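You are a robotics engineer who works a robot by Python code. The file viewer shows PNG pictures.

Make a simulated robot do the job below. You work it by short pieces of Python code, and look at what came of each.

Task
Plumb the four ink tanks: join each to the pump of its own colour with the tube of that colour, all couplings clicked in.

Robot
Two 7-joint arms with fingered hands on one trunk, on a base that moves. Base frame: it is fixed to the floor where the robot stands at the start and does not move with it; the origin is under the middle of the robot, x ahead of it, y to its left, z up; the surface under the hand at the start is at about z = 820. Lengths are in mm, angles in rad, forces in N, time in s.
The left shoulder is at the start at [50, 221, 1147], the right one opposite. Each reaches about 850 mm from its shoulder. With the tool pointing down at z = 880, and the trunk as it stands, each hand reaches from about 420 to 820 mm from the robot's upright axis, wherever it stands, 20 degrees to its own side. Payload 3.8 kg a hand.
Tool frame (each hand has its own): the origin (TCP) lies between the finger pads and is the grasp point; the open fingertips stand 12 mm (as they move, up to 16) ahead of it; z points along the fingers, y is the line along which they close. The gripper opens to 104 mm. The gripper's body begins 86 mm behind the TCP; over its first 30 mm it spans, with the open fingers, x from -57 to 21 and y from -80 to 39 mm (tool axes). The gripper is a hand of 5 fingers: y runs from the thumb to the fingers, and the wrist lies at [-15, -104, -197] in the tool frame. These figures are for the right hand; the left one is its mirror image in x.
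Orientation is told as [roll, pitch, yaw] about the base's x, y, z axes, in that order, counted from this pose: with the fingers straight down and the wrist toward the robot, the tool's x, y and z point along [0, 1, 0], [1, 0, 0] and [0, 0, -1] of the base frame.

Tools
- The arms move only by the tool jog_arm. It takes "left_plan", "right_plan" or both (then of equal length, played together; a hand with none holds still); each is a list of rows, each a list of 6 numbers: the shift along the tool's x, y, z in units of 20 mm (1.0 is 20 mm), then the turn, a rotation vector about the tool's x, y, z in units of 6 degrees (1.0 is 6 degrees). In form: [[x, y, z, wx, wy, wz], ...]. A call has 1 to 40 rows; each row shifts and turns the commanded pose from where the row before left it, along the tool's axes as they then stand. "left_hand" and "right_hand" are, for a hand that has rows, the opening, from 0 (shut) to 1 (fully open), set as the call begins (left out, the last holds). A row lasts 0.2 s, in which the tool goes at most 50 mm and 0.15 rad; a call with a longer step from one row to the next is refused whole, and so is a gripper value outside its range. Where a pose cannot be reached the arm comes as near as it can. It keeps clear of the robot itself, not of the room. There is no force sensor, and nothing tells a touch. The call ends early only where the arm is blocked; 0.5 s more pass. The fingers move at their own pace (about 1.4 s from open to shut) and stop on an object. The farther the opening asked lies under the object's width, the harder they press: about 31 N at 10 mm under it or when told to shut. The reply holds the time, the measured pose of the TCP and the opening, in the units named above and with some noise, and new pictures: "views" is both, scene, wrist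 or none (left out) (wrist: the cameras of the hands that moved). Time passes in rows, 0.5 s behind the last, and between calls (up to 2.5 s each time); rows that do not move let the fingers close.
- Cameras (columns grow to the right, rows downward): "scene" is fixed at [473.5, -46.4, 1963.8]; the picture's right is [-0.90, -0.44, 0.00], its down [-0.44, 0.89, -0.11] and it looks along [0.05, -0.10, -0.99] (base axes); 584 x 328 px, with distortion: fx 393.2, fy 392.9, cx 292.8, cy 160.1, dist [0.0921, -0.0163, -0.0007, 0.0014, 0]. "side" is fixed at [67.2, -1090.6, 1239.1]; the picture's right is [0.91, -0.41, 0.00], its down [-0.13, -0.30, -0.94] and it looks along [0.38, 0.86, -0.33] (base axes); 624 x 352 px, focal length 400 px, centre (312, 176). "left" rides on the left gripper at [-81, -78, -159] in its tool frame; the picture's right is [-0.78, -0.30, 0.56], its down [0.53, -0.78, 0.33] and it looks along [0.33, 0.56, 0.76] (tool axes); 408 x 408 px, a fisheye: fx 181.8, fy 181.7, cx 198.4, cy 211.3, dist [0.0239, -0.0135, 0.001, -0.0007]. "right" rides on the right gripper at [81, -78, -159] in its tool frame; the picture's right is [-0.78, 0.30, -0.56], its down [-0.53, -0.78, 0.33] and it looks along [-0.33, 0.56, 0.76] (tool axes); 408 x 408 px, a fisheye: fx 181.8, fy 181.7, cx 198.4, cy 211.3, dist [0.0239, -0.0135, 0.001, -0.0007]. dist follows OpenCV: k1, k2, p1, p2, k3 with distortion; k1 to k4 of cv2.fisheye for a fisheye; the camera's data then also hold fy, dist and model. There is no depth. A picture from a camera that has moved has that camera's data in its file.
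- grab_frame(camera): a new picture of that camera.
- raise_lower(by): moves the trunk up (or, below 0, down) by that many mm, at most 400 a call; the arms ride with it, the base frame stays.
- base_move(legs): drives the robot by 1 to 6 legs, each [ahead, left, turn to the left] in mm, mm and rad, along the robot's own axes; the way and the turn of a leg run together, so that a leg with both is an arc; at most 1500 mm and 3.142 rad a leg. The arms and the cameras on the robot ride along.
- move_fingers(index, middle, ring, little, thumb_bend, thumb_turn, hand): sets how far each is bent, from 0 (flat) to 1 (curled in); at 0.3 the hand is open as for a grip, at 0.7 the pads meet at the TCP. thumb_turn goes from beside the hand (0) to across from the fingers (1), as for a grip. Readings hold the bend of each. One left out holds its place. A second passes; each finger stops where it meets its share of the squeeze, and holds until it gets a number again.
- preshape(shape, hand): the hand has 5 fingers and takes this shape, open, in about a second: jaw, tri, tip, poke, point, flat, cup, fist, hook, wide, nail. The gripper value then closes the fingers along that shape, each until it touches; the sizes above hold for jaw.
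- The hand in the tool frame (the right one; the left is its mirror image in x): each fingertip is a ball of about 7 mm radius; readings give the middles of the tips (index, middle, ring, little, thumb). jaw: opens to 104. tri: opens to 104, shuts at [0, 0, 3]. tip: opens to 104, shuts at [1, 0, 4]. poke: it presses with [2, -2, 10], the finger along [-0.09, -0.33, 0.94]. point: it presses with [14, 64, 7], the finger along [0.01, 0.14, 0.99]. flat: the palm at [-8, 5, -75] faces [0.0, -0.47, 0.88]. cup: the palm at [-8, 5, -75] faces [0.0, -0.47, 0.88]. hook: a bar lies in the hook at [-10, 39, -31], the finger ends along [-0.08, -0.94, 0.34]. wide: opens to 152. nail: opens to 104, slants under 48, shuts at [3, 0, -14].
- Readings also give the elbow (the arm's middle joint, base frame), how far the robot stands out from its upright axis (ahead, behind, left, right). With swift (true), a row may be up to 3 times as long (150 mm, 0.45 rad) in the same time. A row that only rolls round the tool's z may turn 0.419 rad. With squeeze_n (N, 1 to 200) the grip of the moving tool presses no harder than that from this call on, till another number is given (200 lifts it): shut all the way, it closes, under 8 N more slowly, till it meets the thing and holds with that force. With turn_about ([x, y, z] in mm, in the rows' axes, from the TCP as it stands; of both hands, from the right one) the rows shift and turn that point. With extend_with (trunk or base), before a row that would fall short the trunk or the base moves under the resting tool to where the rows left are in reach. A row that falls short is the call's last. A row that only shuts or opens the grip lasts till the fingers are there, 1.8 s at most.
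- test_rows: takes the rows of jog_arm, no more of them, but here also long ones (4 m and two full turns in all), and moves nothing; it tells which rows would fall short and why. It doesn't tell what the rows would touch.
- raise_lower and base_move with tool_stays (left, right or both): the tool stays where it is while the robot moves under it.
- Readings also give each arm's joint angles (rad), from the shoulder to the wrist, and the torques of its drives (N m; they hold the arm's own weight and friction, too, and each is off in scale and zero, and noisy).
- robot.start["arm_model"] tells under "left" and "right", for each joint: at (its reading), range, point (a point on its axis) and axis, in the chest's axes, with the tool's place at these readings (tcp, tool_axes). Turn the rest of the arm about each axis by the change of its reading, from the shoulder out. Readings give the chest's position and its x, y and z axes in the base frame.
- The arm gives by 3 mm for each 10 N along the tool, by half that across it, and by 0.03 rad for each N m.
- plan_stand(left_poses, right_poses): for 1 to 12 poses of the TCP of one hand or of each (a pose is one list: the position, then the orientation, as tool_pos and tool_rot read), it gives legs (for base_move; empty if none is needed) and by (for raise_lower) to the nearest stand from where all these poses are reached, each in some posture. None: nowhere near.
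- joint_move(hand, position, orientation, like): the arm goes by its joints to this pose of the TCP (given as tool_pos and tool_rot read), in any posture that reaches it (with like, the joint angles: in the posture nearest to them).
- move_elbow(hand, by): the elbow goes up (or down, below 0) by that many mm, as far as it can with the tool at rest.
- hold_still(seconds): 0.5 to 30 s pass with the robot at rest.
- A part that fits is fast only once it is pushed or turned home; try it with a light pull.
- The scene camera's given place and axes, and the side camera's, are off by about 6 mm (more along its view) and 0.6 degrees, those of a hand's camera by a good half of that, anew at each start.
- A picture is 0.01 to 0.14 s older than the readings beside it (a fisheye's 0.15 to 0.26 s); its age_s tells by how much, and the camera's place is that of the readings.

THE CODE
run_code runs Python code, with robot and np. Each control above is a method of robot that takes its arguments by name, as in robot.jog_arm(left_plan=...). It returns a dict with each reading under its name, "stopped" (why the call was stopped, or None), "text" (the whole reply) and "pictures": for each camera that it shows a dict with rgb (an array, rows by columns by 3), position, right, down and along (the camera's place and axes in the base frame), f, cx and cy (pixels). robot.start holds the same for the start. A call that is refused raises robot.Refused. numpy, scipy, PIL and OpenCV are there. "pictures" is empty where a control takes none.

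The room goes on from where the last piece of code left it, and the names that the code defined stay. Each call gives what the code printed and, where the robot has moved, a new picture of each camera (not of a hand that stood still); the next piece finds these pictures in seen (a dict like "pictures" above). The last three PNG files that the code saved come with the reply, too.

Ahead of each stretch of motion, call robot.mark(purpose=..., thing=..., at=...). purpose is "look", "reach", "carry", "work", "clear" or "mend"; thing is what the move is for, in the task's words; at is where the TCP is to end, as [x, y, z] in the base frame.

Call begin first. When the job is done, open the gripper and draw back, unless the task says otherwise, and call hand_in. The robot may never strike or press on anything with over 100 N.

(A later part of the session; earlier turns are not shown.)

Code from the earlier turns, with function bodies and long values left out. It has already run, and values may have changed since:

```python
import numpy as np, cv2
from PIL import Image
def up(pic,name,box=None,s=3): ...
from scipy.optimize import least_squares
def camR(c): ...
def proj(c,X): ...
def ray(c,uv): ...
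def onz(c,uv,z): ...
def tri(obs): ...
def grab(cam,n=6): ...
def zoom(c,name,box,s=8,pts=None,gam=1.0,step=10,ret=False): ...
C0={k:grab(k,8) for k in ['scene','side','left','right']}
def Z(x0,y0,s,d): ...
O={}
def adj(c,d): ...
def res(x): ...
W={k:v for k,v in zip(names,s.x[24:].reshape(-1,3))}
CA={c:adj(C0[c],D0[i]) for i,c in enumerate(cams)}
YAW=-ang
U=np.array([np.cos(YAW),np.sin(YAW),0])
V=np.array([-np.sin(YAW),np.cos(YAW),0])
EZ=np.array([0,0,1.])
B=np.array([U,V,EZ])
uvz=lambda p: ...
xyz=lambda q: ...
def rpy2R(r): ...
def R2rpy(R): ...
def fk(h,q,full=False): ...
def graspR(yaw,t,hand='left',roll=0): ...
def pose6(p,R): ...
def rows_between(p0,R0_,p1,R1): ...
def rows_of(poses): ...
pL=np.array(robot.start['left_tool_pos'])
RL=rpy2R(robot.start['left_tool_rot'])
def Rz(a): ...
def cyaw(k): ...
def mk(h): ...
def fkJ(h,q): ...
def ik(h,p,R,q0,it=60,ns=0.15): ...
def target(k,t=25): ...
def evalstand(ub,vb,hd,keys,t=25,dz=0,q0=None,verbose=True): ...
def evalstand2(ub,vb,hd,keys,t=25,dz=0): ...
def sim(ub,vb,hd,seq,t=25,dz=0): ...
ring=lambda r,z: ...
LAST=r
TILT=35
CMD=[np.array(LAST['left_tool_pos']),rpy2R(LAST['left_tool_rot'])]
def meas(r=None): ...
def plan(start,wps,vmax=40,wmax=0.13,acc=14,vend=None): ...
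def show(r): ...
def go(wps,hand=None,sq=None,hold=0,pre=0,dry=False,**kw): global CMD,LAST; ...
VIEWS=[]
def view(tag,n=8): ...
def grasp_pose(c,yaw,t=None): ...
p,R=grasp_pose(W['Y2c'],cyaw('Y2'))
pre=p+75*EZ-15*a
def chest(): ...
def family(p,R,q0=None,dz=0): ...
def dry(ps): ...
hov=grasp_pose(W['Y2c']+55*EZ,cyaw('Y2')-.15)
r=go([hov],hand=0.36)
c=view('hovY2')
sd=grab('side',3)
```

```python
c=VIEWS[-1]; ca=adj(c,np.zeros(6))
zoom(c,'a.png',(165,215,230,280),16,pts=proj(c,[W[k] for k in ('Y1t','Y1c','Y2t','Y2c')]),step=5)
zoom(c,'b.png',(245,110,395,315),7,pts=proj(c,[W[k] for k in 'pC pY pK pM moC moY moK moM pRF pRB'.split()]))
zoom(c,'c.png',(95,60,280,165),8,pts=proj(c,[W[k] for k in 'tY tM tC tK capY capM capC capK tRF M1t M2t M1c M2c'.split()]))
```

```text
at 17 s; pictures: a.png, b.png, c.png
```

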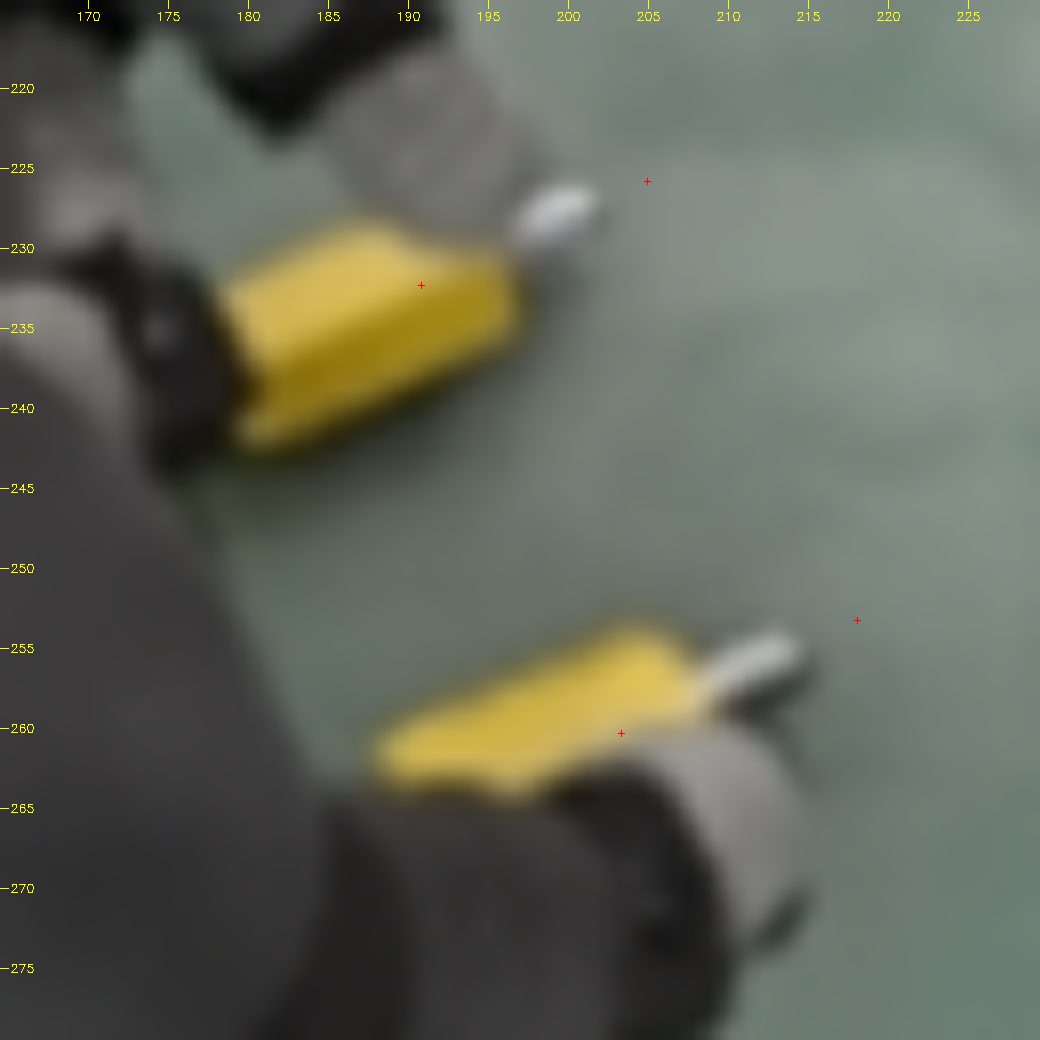

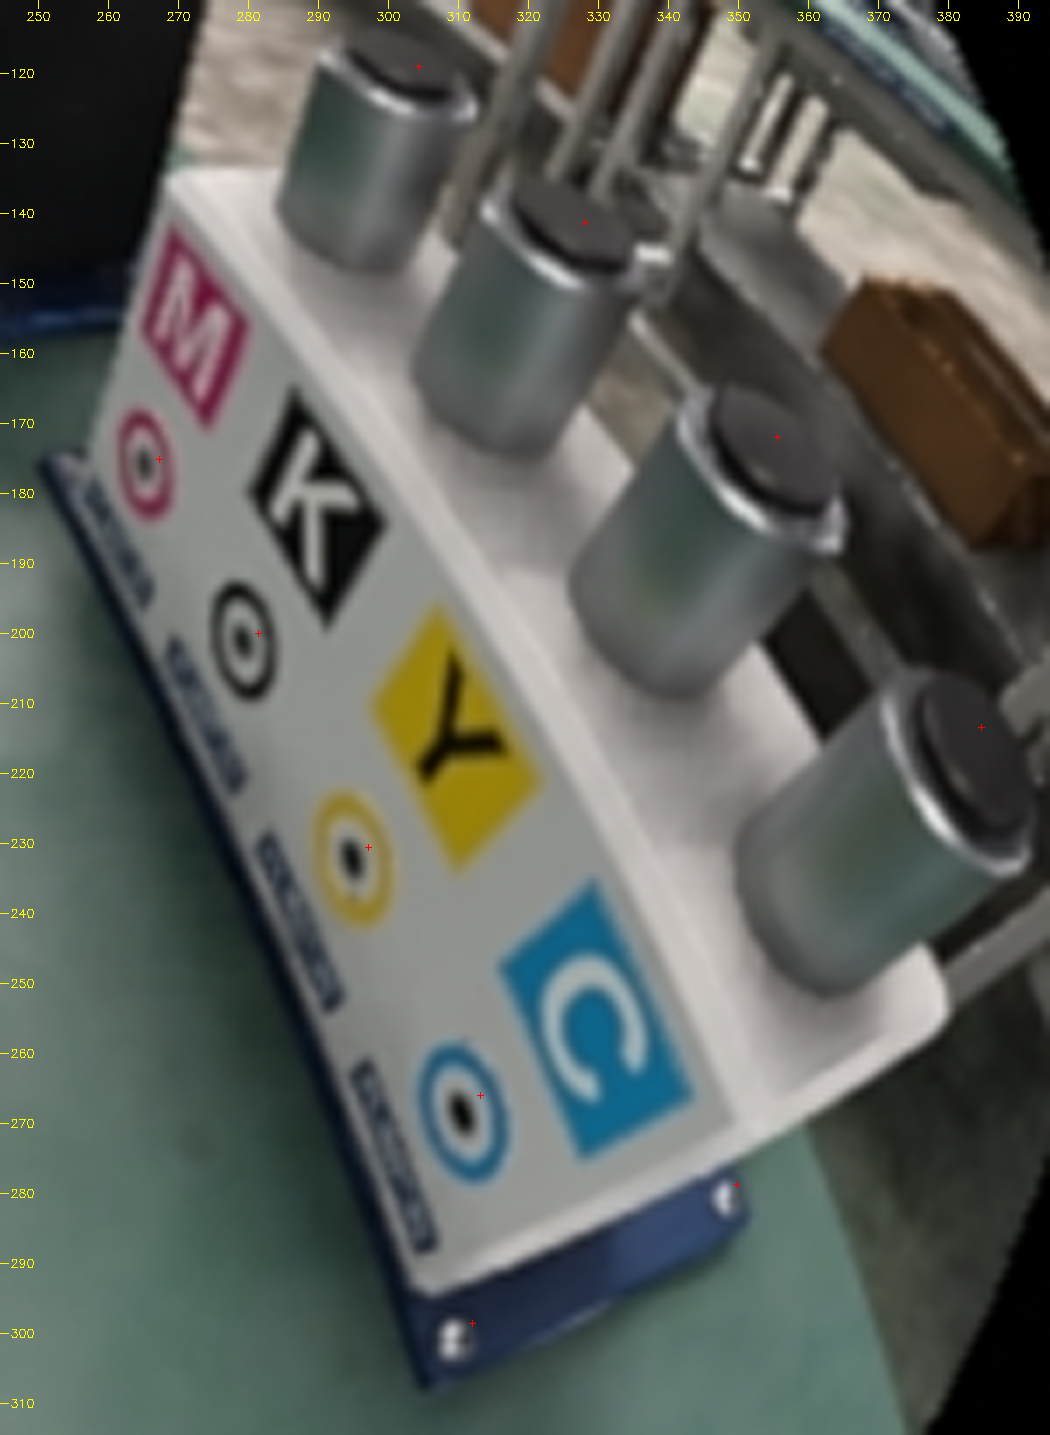

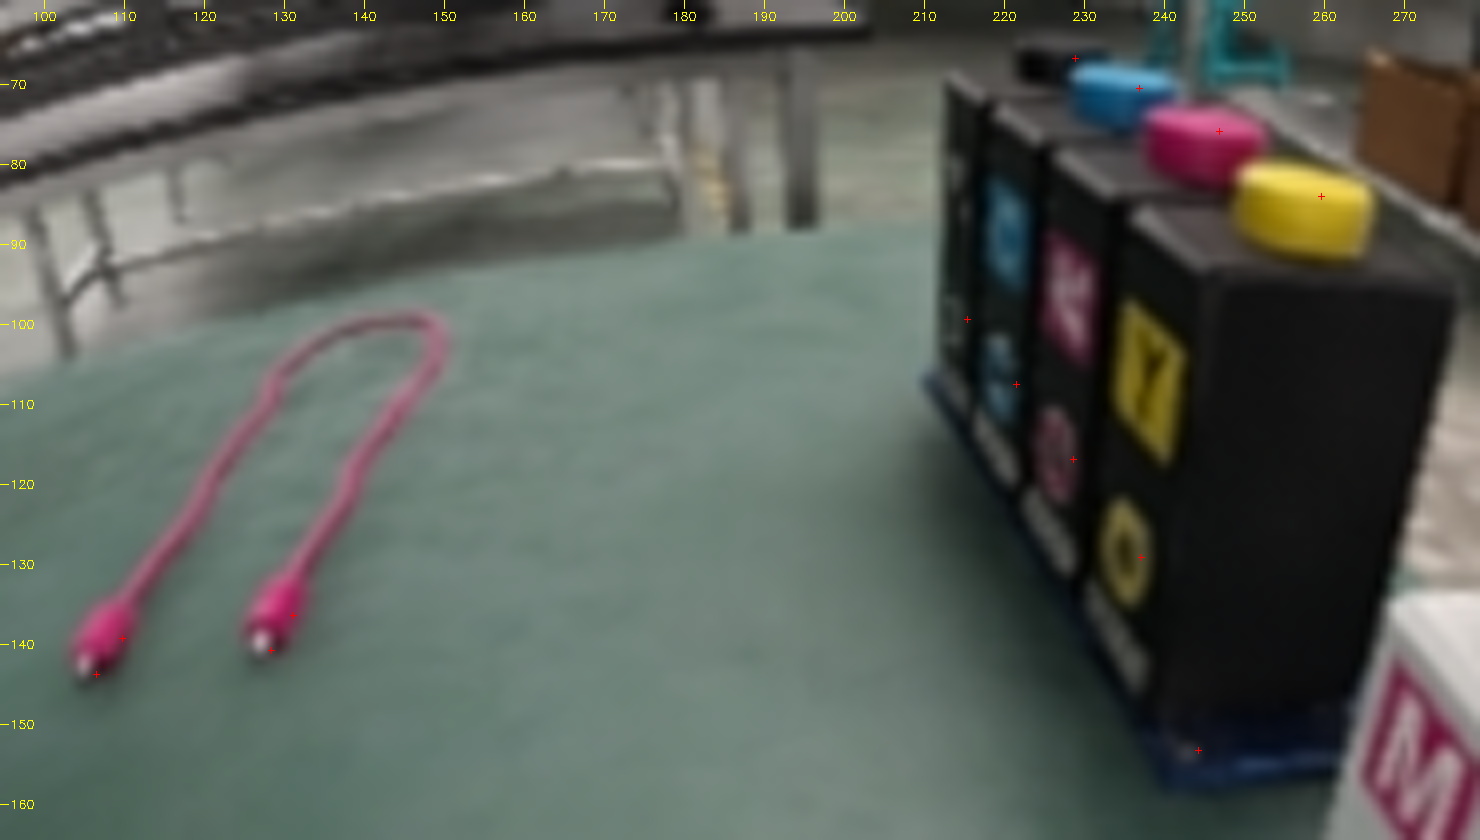

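```python
VIEWS[-1]['obs']=Z(245,110,7,dict(pM=(145,465),pK=(243,641),pY=(353,859),pC=(463,1113),moM=(404,66),moK=(570,222),moY=(768,445),moC=(972,745),pRF=(457,1340),pRB=(728,1198)))
VIEWS[-1]['obs'].update(Z(95,60,8,dict(tY=(1125,551),tM=(1056,455),tC=(1000,377),M1t=(260,644),M2t=(83,668),M1c=(276,611),M2c=(103,638))))
VIEWS[-1]['obs'].update(Z(165,215,16,dict(Y1t=(603,207),Y2t=(808,656))))
for k in ['capY','capM','capC','capK']: O['side'].pop(k,None)
def rectify(c,u,v0,v1,z0,z1,s=5):
    vv,zz=np.meshgrid(np.arange(v1,v0,-1/s),np.arange(z1,z0,-1/s))
    X=xyz(np.c_[np.full(vv.size,u),vv.ravel(),zz.ravel()]); px=proj(c,X).astype(np.float32)
    return cv2.remap(c['rgb'],px[:,0].reshape(vv.shape),px[:,1].reshape(vv.shape),cv2.INTER_CUBIC)
def mounted(c,m,d=None):
    # m: mount error in the camera's own axes (shift, rotvec)
    M=camR(c); dd=np.r_[M.T@m[:3],M.T@m[3:]]
    return adj(c,dd if d is None else dd+d)
FIX=['side','scene','right']
def BA(verbose=True):
    global MOUNT,CA,W,DV,YAW,U,V,B
    vs=[v for v in VIEWS if v.get('obs')]
    allobs=[O[c] for c in FIX]+[O['left']]+[v['obs'] for v in vs]
    nm=sorted({k for o in allobs for k in o if sum(k in q for q in allobs)>=2})
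    for k in nm:
        if k not in W: W[k]=tri([(c,o[k]) for c,o in zip([CA[f] for f in FIX]+[CA['left']]+[v.get('cam',v) for v in vs],allobs) if k in o])[0]
    ix={k:i for i,k in enumerate(nm)}; nv=len(vs)
    idx=[[ix[k] for k in o if k in ix] for o in allobs]; ob=[np.array([o[k][:2] for k in o if k in ix]) for o in allobs]
    sg=[np.array([[o[k][2] if len(o[k])>2 else .35] for k in o if k in ix]) for o in allobs]
    def unpack(x): return x[:18].reshape(3,6),x[18:24],x[24:30],x[30:30+6*nv].reshape(nv,6),x[30+6*nv:38+6*nv],x[38+6*nv:].reshape(-1,3)
    def camsof(x):
        D,m,d0,dv,g,X=unpack(x)
        return [adj(C0[c],D[i]) for i,c in enumerate(FIX)]+[mounted(C0['left'],m,d0)]+[mounted(v,m,dv[i]) for i,v in enumerate(vs)]
    def res(x):
        D,m,d0,dv,g,X=unpack(x); out=[((proj(c,X[i])-o)/s).ravel() for c,i,o,s in zip(camsof(x),idx,ob,sg)]
        out+=[(D[:,:3]/6).ravel(),(D[:,3:]/.009).ravel(),m[:3]/2.5,m[3:]/.005,d0/np.array([3,3,.7,.002,.002,.005]),(dv[:,:3]/.4).ravel(),(dv[:,3:]/.0015).ravel()]
        Q=X@np.array([[np.cos(g[0]),np.sin(g[0]),0],[-np.sin(g[0]),np.cos(g[0]),0],[0,0,1]]).T
        for i,k in enumerate('pC pY pK pM'.split()): out.append((Q[ix[k]]-[g[1],g[3]+i*g[4],g[2]])/.05)
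        for i,k in enumerate('tY tM tC tK'.split()): out.append((Q[ix[k]]-[g[1],g[5]+i*g[6],g[2]])/np.array([.1,.05,.1]))
        for k in ix:
            if k[0] in 'YKCM' and k[1] in '12': out.append([(X[ix[k],2]-g[7])/.4])
        return np.concatenate(out)
    q=uvz(W['pC']);q2=uvz(W['tY'])
    x0=np.r_[np.zeros(30+6*nv),YAW,q[0],q[2],q[1],52,q2[1],62,829,np.ravel([W[k] for k in nm])]
    s=least_squares(res,x0,loss='soft_l1',f_scale=1.5,x_scale='jac',max_nfev=25)
    D,m,d0,dv,g,X=unpack(s.x); cs=camsof(s.x); MOUNT=m
    for i,c in enumerate(FIX+['left']): CA[c]=cs[i]
    for i,v in enumerate(vs): v['cam']=cs[4+i]; v['dv']=dv[i]
    for k in nm: W[k]=X[ix[k]].copy()
    YAW=g[0]; U=np.array([np.cos(YAW),np.sin(YAW),0]);V=np.array([-np.sin(YAW),np.cos(YAW),0]);B=np.array([U,V,EZ])
    cov=np.linalg.inv(s.jac.T@s.jac); sd=np.sqrt(np.diag(cov))
    if verbose:
        print('rms',np.sqrt(np.mean(s.fun**2)).round(2),'mount',m[:3].round(1),np.degrees(m[3:]).round(2),'sd',sd[18:21].round(1),'d0',d0[:3].round(1),np.degrees(d0[3:]).round(2))
        print('yaw',np.degrees(g[0]).round(2),'u,z,vpC,pitch,vtY,pitch,zplug',g[1:].round(2),'sd',sd[31+6*nv:38+6*nv].round(2))
        for i,v in enumerate(vs[-5:]): print(v['tag'],uvz(v['dv'][:3]).round(2),np.degrees(B@v['dv'][3:]).round(2))
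    return g
G=BA()
for k in 'Y1c Y1t Y2c Y2t'.split(): print(k,uvz(W[k]).round(1))
im=rectify(VIEWS[-1]['cam'],G[1],G[3]-35,G[3]+195,G[2]-55,G[2]+75,6); Image.fromarray(im).save('a.png')
```

```text
rms 0.52 mount [3.6 0.  1. ] [-0.42  0.19 -0.08] sd [1.8 1.9 2.2] d0 [ 0.5  2.6 -0.4] [-0.    0.06  0.02]
yaw -23.8 u,z,vpC,pitch,vtY,pitch,zplug [ 771.54  868.39 -195.14   52.39  112.     61.85  827.48] sd [1.74 2.79 2.98 0.3  3.22 0.4  2.88]
hovY2 [ 0.03 -0.01  0.1 ] [-0.   -0.01  0.01]
Y1c [635.8 -93.7 827.5]
Y1t [658.6 -87.  827.4]
Y2c [ 645.2 -139.7  827.4]
Y2t [ 667.2 -134.2  827.5]
at 17 s; pictures: a.png
```

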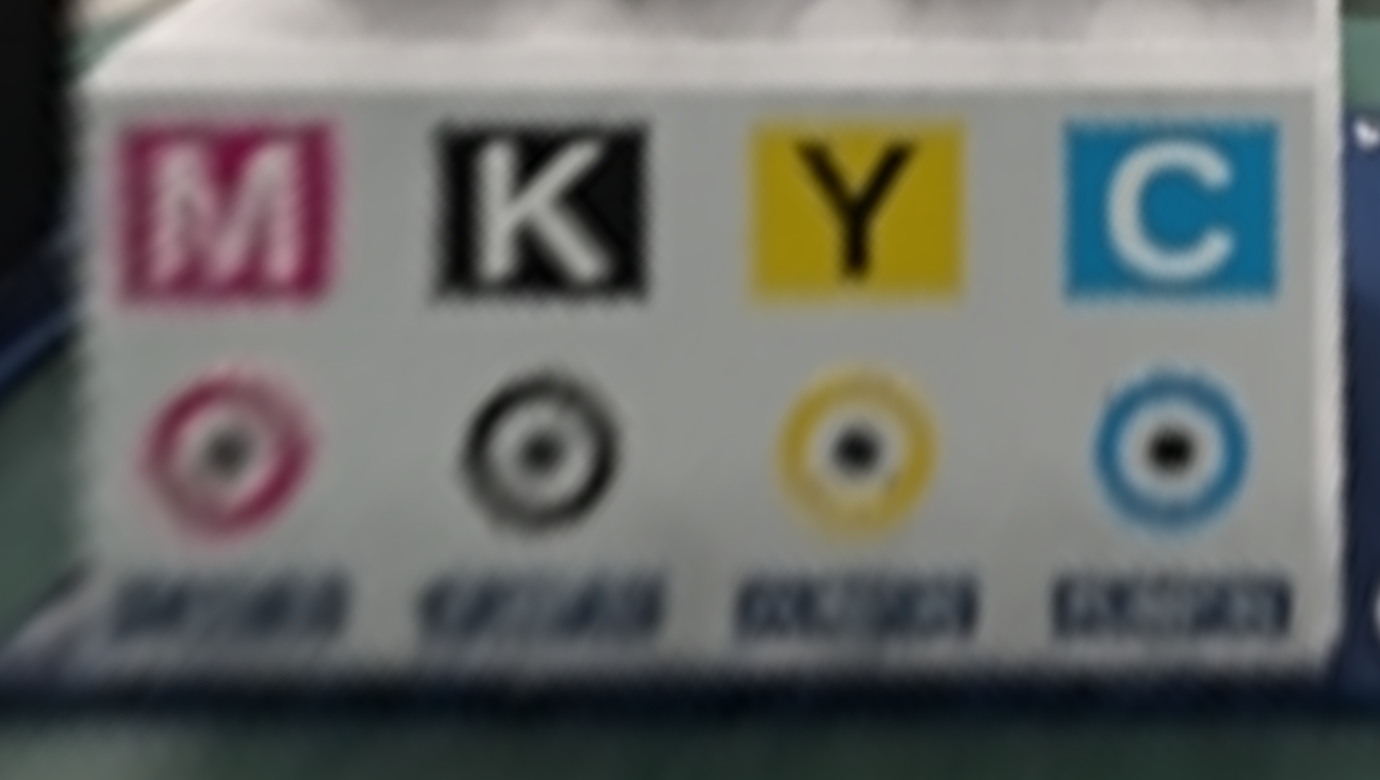

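```python
def ballpts(c,X,r=7,n=16):
    d=X-np.array(c['position']); d/=np.linalg.norm(d); e1=np.cross(d,EZ+.01); e1/=np.linalg.norm(e1); e2=np.cross(d,e1)
    th=np.linspace(0,2*np.pi,n,endpoint=False); return proj(c,X+r*(np.outer(np.cos(th),e1)+np.outer(np.sin(th),e2)))
def withrgb(c,rgb): c=dict(c); c['rgb']=rgb; return c
v=VIEWS[-1]; p,R=v['tool']; T=[p+R@v['tips'][i] for i in (0,4)]
a=zoom(v,None,(170,205,230,285),11,pts=np.vstack([ballpts(v['cam'],x) for x in T]),ret=True,gam=.8)
b=zoom(sd,None,(360,185,390,225),22,pts=np.vstack([ballpts(CA['side'],x) for x in T]),ret=True,step=5,gam=.8)
sc=grab('scene',3)
d=zoom(sc,None,(310,65,340,105),22,pts=np.vstack([ballpts(CA['scene'],x) for x in T]),ret=True,step=5,gam=.8)
Image.fromarray(np.hstack([a,b,d])).save('a.png')
v=VIEWS[0]; p,R=v['tool']; T=[p+R@v['tips'][i] for i in (0,4)]
a=zoom(v,None,(145,170,245,320),6,pts=np.vstack([ballpts(mounted(v,MOUNT),x) for x in T]),ret=True,gam=.8)
s0=robot.start; T=[pL+RL@np.array(x) for x in s0['left_fingertips']]
b=zoom(C0['left'],None,(145,170,245,320),6,pts=np.vstack([ballpts(mounted(C0['left'],MOUNT),x) for x in T]),ret=True,gam=.8)
Image.fromarray(np.hstack([a,b])).save('b.png')
T2=T+[np.array(s0['right_tool_pos'])+rpy2R(s0['right_tool_rot'])@np.array(x) for x in s0['right_fingertips']]
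zoom(C0['side'],'c.png',(265,20,385,80),14,pts=np.vstack([ballpts(CA['side'],x,n=10) for x in T2]),gam=.8)
```

```text
at 17 s; pictures: a.png, b.png, c.png
```

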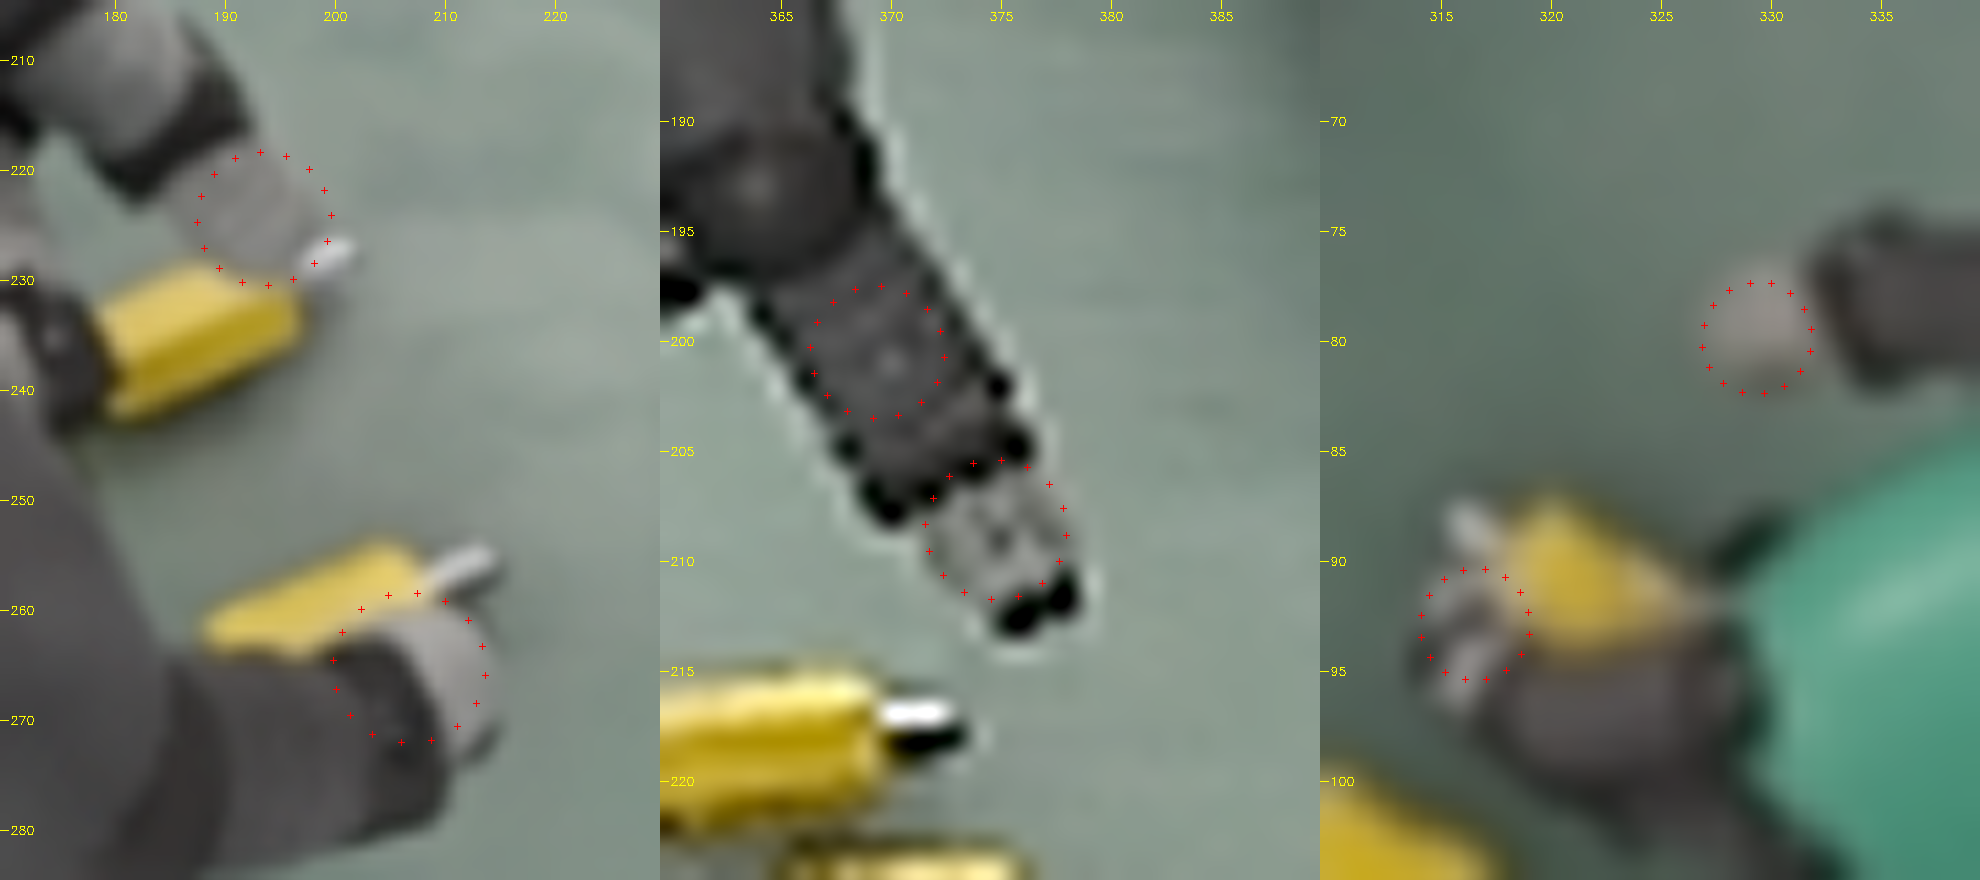

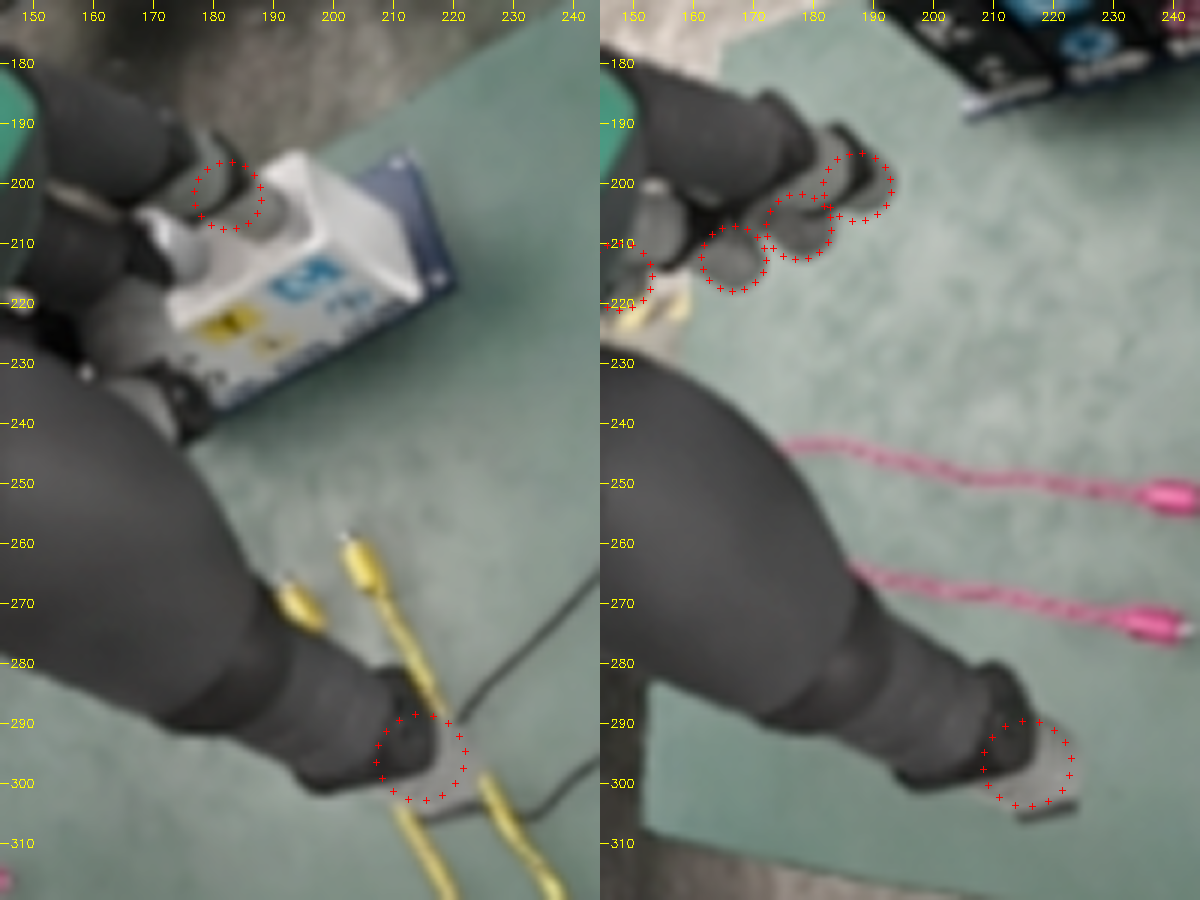

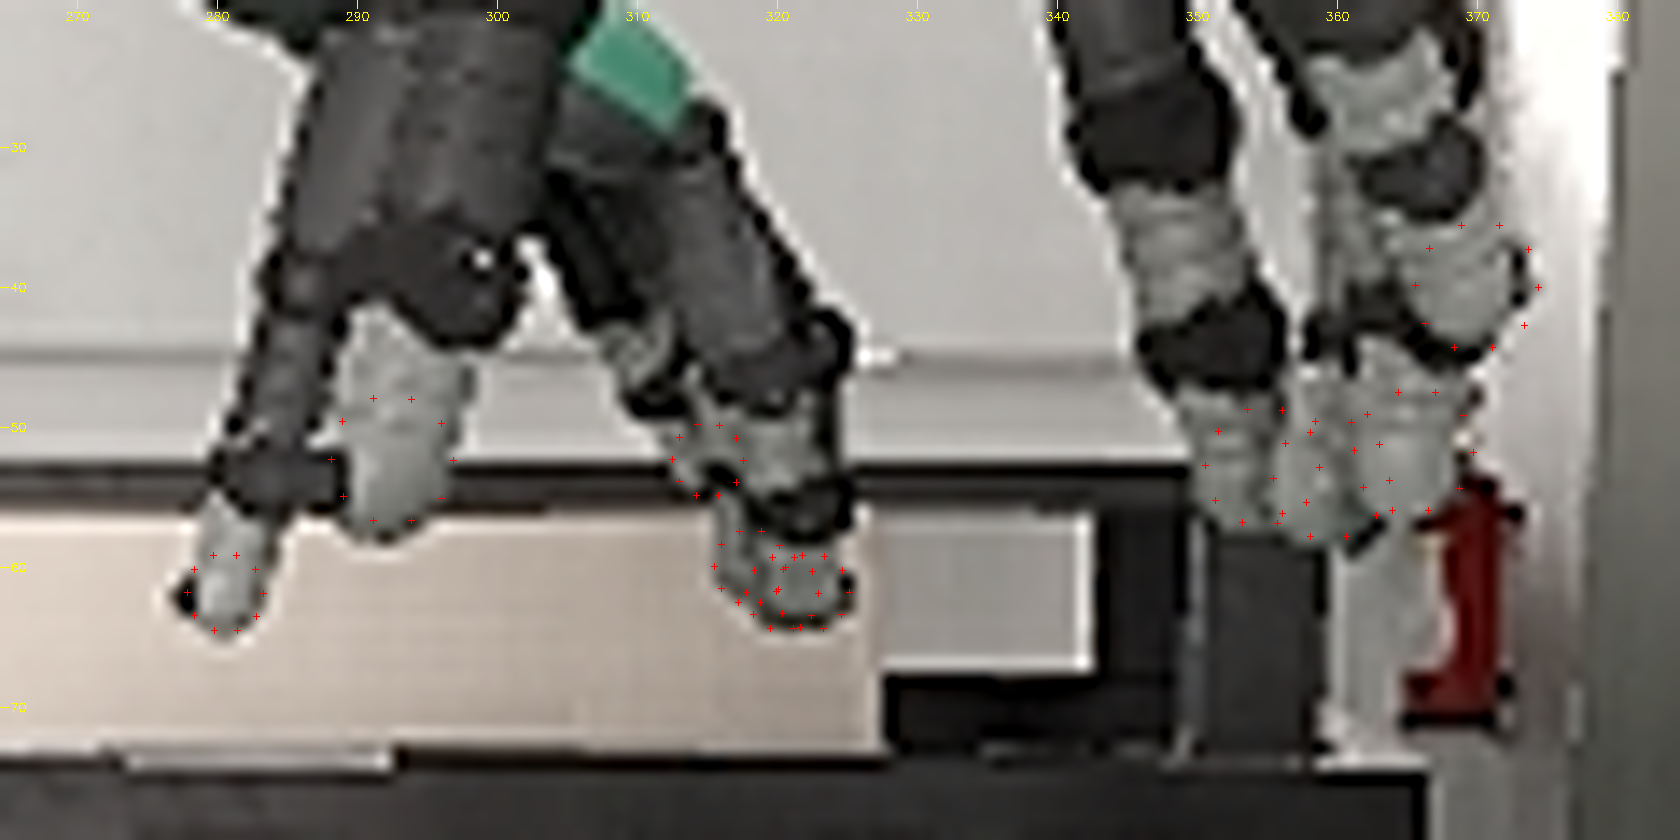

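```python
v=VIEWS[-1]
e=[onz(v['cam'],p,834.5) for p in [(189,260.0),(203.5,253.6)]]; d=e[1]-e[0]; print('edge yaw',np.degrees(np.arctan2(d[1],d[0])-YAW))
e=[onz(v['cam'],p,820.5) for p in [(182,242.6),(196,236.4)]]; d=e[1]-e[0]; print('edge yaw Y1',np.degrees(np.arctan2(d[1],d[0])-YAW))
yw=YAW+np.radians(15); a=np.array([np.cos(yw),np.sin(yw),0])
PINCH=np.array([0,-0.8,3.6])
cY2=W['Y2t']-22.7*a
gp=grasp_pose(cY2-1*a+2*EZ,yw)
r=go([(gp[0]+18*EZ,gp[1]),gp],vmax=18,wmax=.07,acc=7)
c=view('atY2'); sd=grab('side',3)
a1=zoom(c,None,(165,205,235,280),12,ret=True,pts=proj(mounted(c,MOUNT),[W['Y2t'],cY2]))
a2=zoom(sd,None,(340,195,390,245),18,ret=True)
Image.fromarray(np.hstack([a1,a2])).save('a.png')
```

```text
edge yaw 14.715477722794859
edge yaw Y1 15.911013599981674
t 18.2 stop None | uvz [ 642.5 -140.8  832.7] meas-cmd [ 0.4 -0.7  0.3] [ 0.33  0.08 -0.19] gap 34.9 idx [0.2, 24.7, 4.8] thb [0.0, -26.9, 2.3]
   q [1.353, 0.234, -1.567, 1.354, 0.552, -1.951, 3.019] tq [14.36, -1.06, 4.78, 0.26, -0.51, -0.43, 0.22] elbow [ 366.   -7. 1043.] chest [-45.8, -295.3, 1151.9]
at 18 s; pictures: scene, left, side, a.png
```

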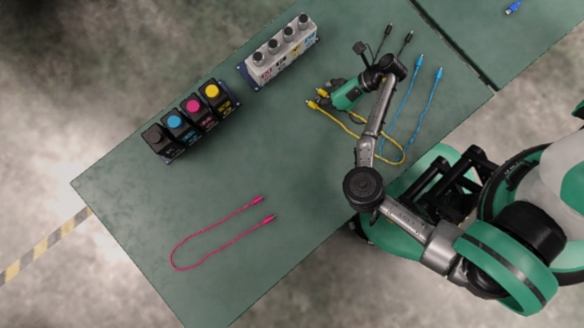

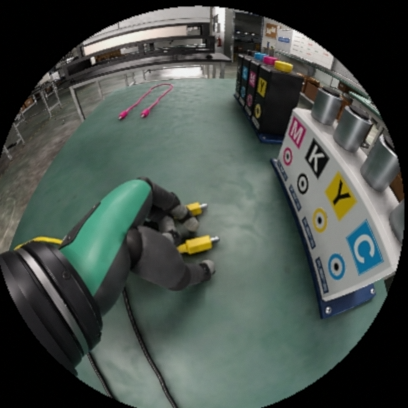

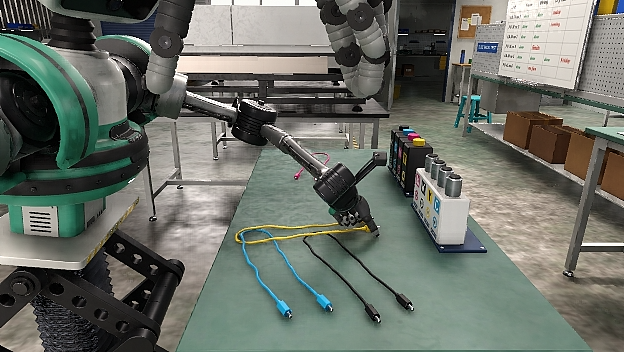

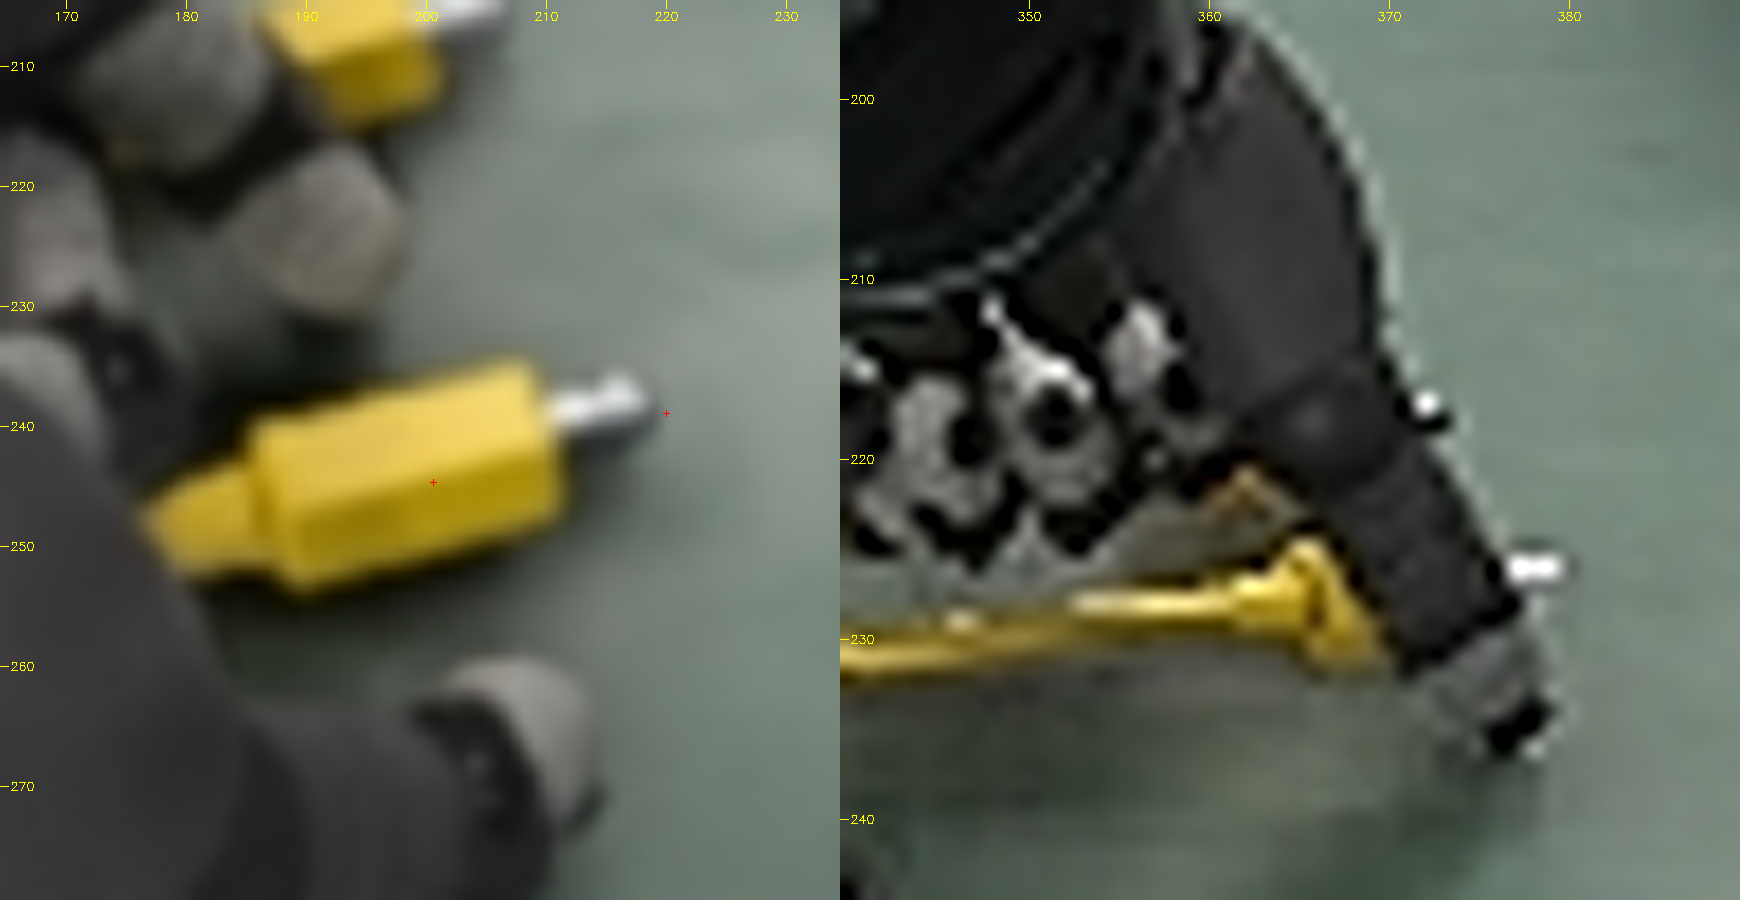

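```python
r=go([],hand=0.0,hold=1)
c=view('gripY2'); sd=grab('side',3)
a1=zoom(c,None,(165,205,235,280),12,ret=True,pts=proj(mounted(c,MOUNT),[W['Y2t'],cY2]))
a2=zoom(sd,None,(340,195,390,245),18,ret=True)
Image.fromarray(np.hstack([a1,a2])).save('a.png'); print(r['left_bend'])
```

```text
t 19.9 stop None | uvz [ 641.4 -141.4  834.2] meas-cmd [-0.7 -1.3  1.8] [ 0.33  0.08 -0.19] gap 1.5 idx [-0.5, 9.9, 5.6] thb [-0.3, -12.8, 3.5]
   q [1.353, 0.234, -1.567, 1.358, 0.553, -1.951, 3.019] tq [13.83, -1.02, 4.09, -0.34, -0.44, -0.36, 0.19] elbow [ 367.   -5. 1046.] chest [-46.2, -295.2, 1151.9]
[0.65, 0.95, 0.97, 0.98, 0.68, 1.0]
at 20 s; pictures: scene, left, side, a.png
```

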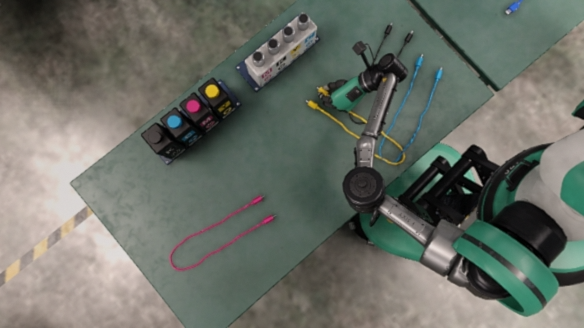

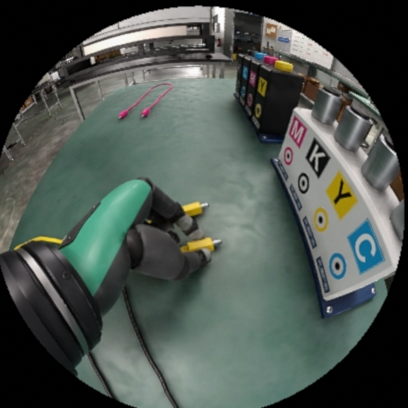

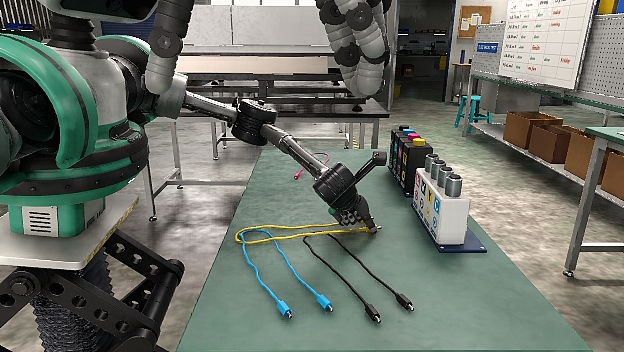

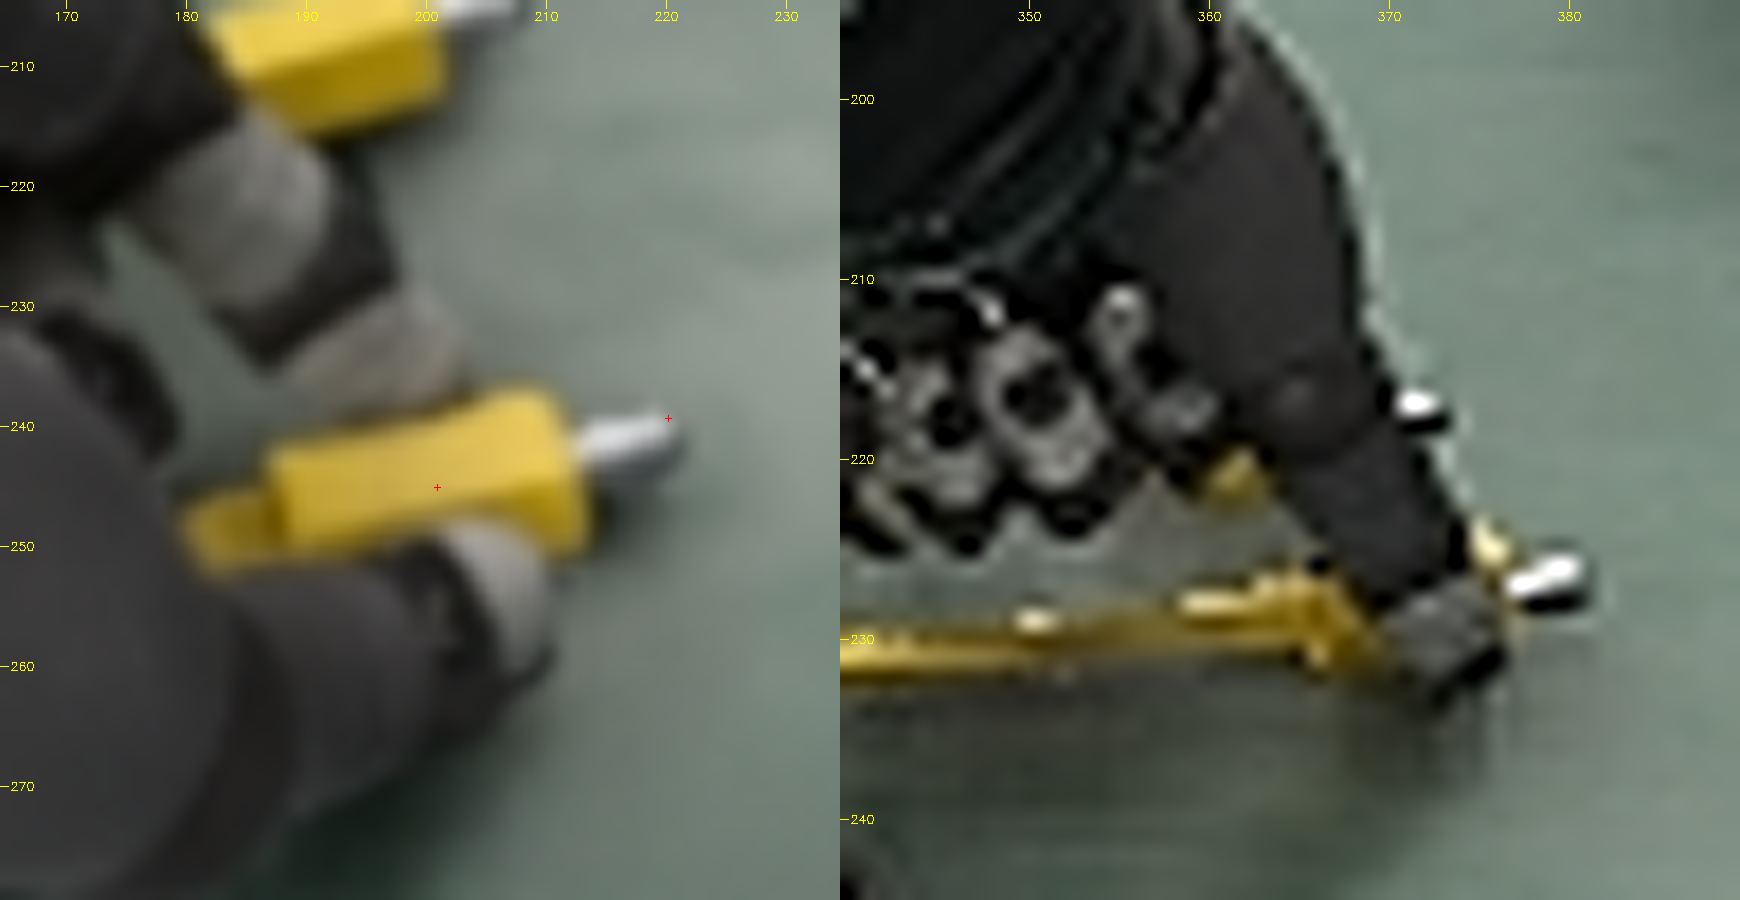

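```python
def intool(v,px,y):
    c=mounted(v,MOUNT); p,R=v['tool']; o=R.T@(c['position']-p); d=R.T@ray(c,px); return o+d*(y-o[1])/d[1]
v=VIEWS[-1]
print(intool(v,(221.3,240.7),-1.4), intool(v,(200.5,245.6),-1.4))
p,R=v['tool']; print(R.T@(onz(mounted(v,MOUNT),(221.3,240.7),827.5)-p))
TIP=R.T@(onz(mounted(v,MOUNT),(221.3,240.7),827.5)-p)
Rg=graspR(YAW,TILT)
pg=W['pY']-20*U-Rg@TIP
robot.mark(purpose='carry',thing='yellow tube coupling to the yellow pump',at=[float(x) for x in W['pY']+10*U-Rg@TIP])
mid=(CMD[0]+22*EZ+6*U,graspR(YAW+np.radians(11),TILT))
r=go([mid,(pg,Rg)],vmax=20,wmax=.07,acc=7,hold=1)
c=view('offpY'); sd=grab('side',3)
a1=zoom(c,None,(175,205,255,280),12,ret=True,pts=proj(mounted(c,MOUNT),[W['pY']]))
a2=zoom(sd,None,(390,185,440,235),18,ret=True)
Image.fromarray(np.hstack([a1,a2])).save('a.png'); up(c,'b.png',s=3)
```

```text
[-18.354  -1.4    21.722] [-0.334 -1.4    4.915]
[-18.556  -1.639  21.165]
t 22.0 stop None | uvz [ 723.6 -141.4  874.9] meas-cmd [-0.6 -0.2 -0.2] [-0.29 -0.12  0.15] gap 2.1 idx [-2.5, 10.0, 4.8] thb [-0.3, -12.8, 3.5]
   q [1.449, 0.227, -1.538, 1.21, 0.515, -1.689, 2.693] tq [16.36, -1.09, 4.82, -0.74, -0.92, -0.11, 0.22] elbow [ 375.   -7. 1070.] chest [-45.7, -295.3, 1151.9]
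at 22 s; pictures: scene, left, side, a.png, b.png
```

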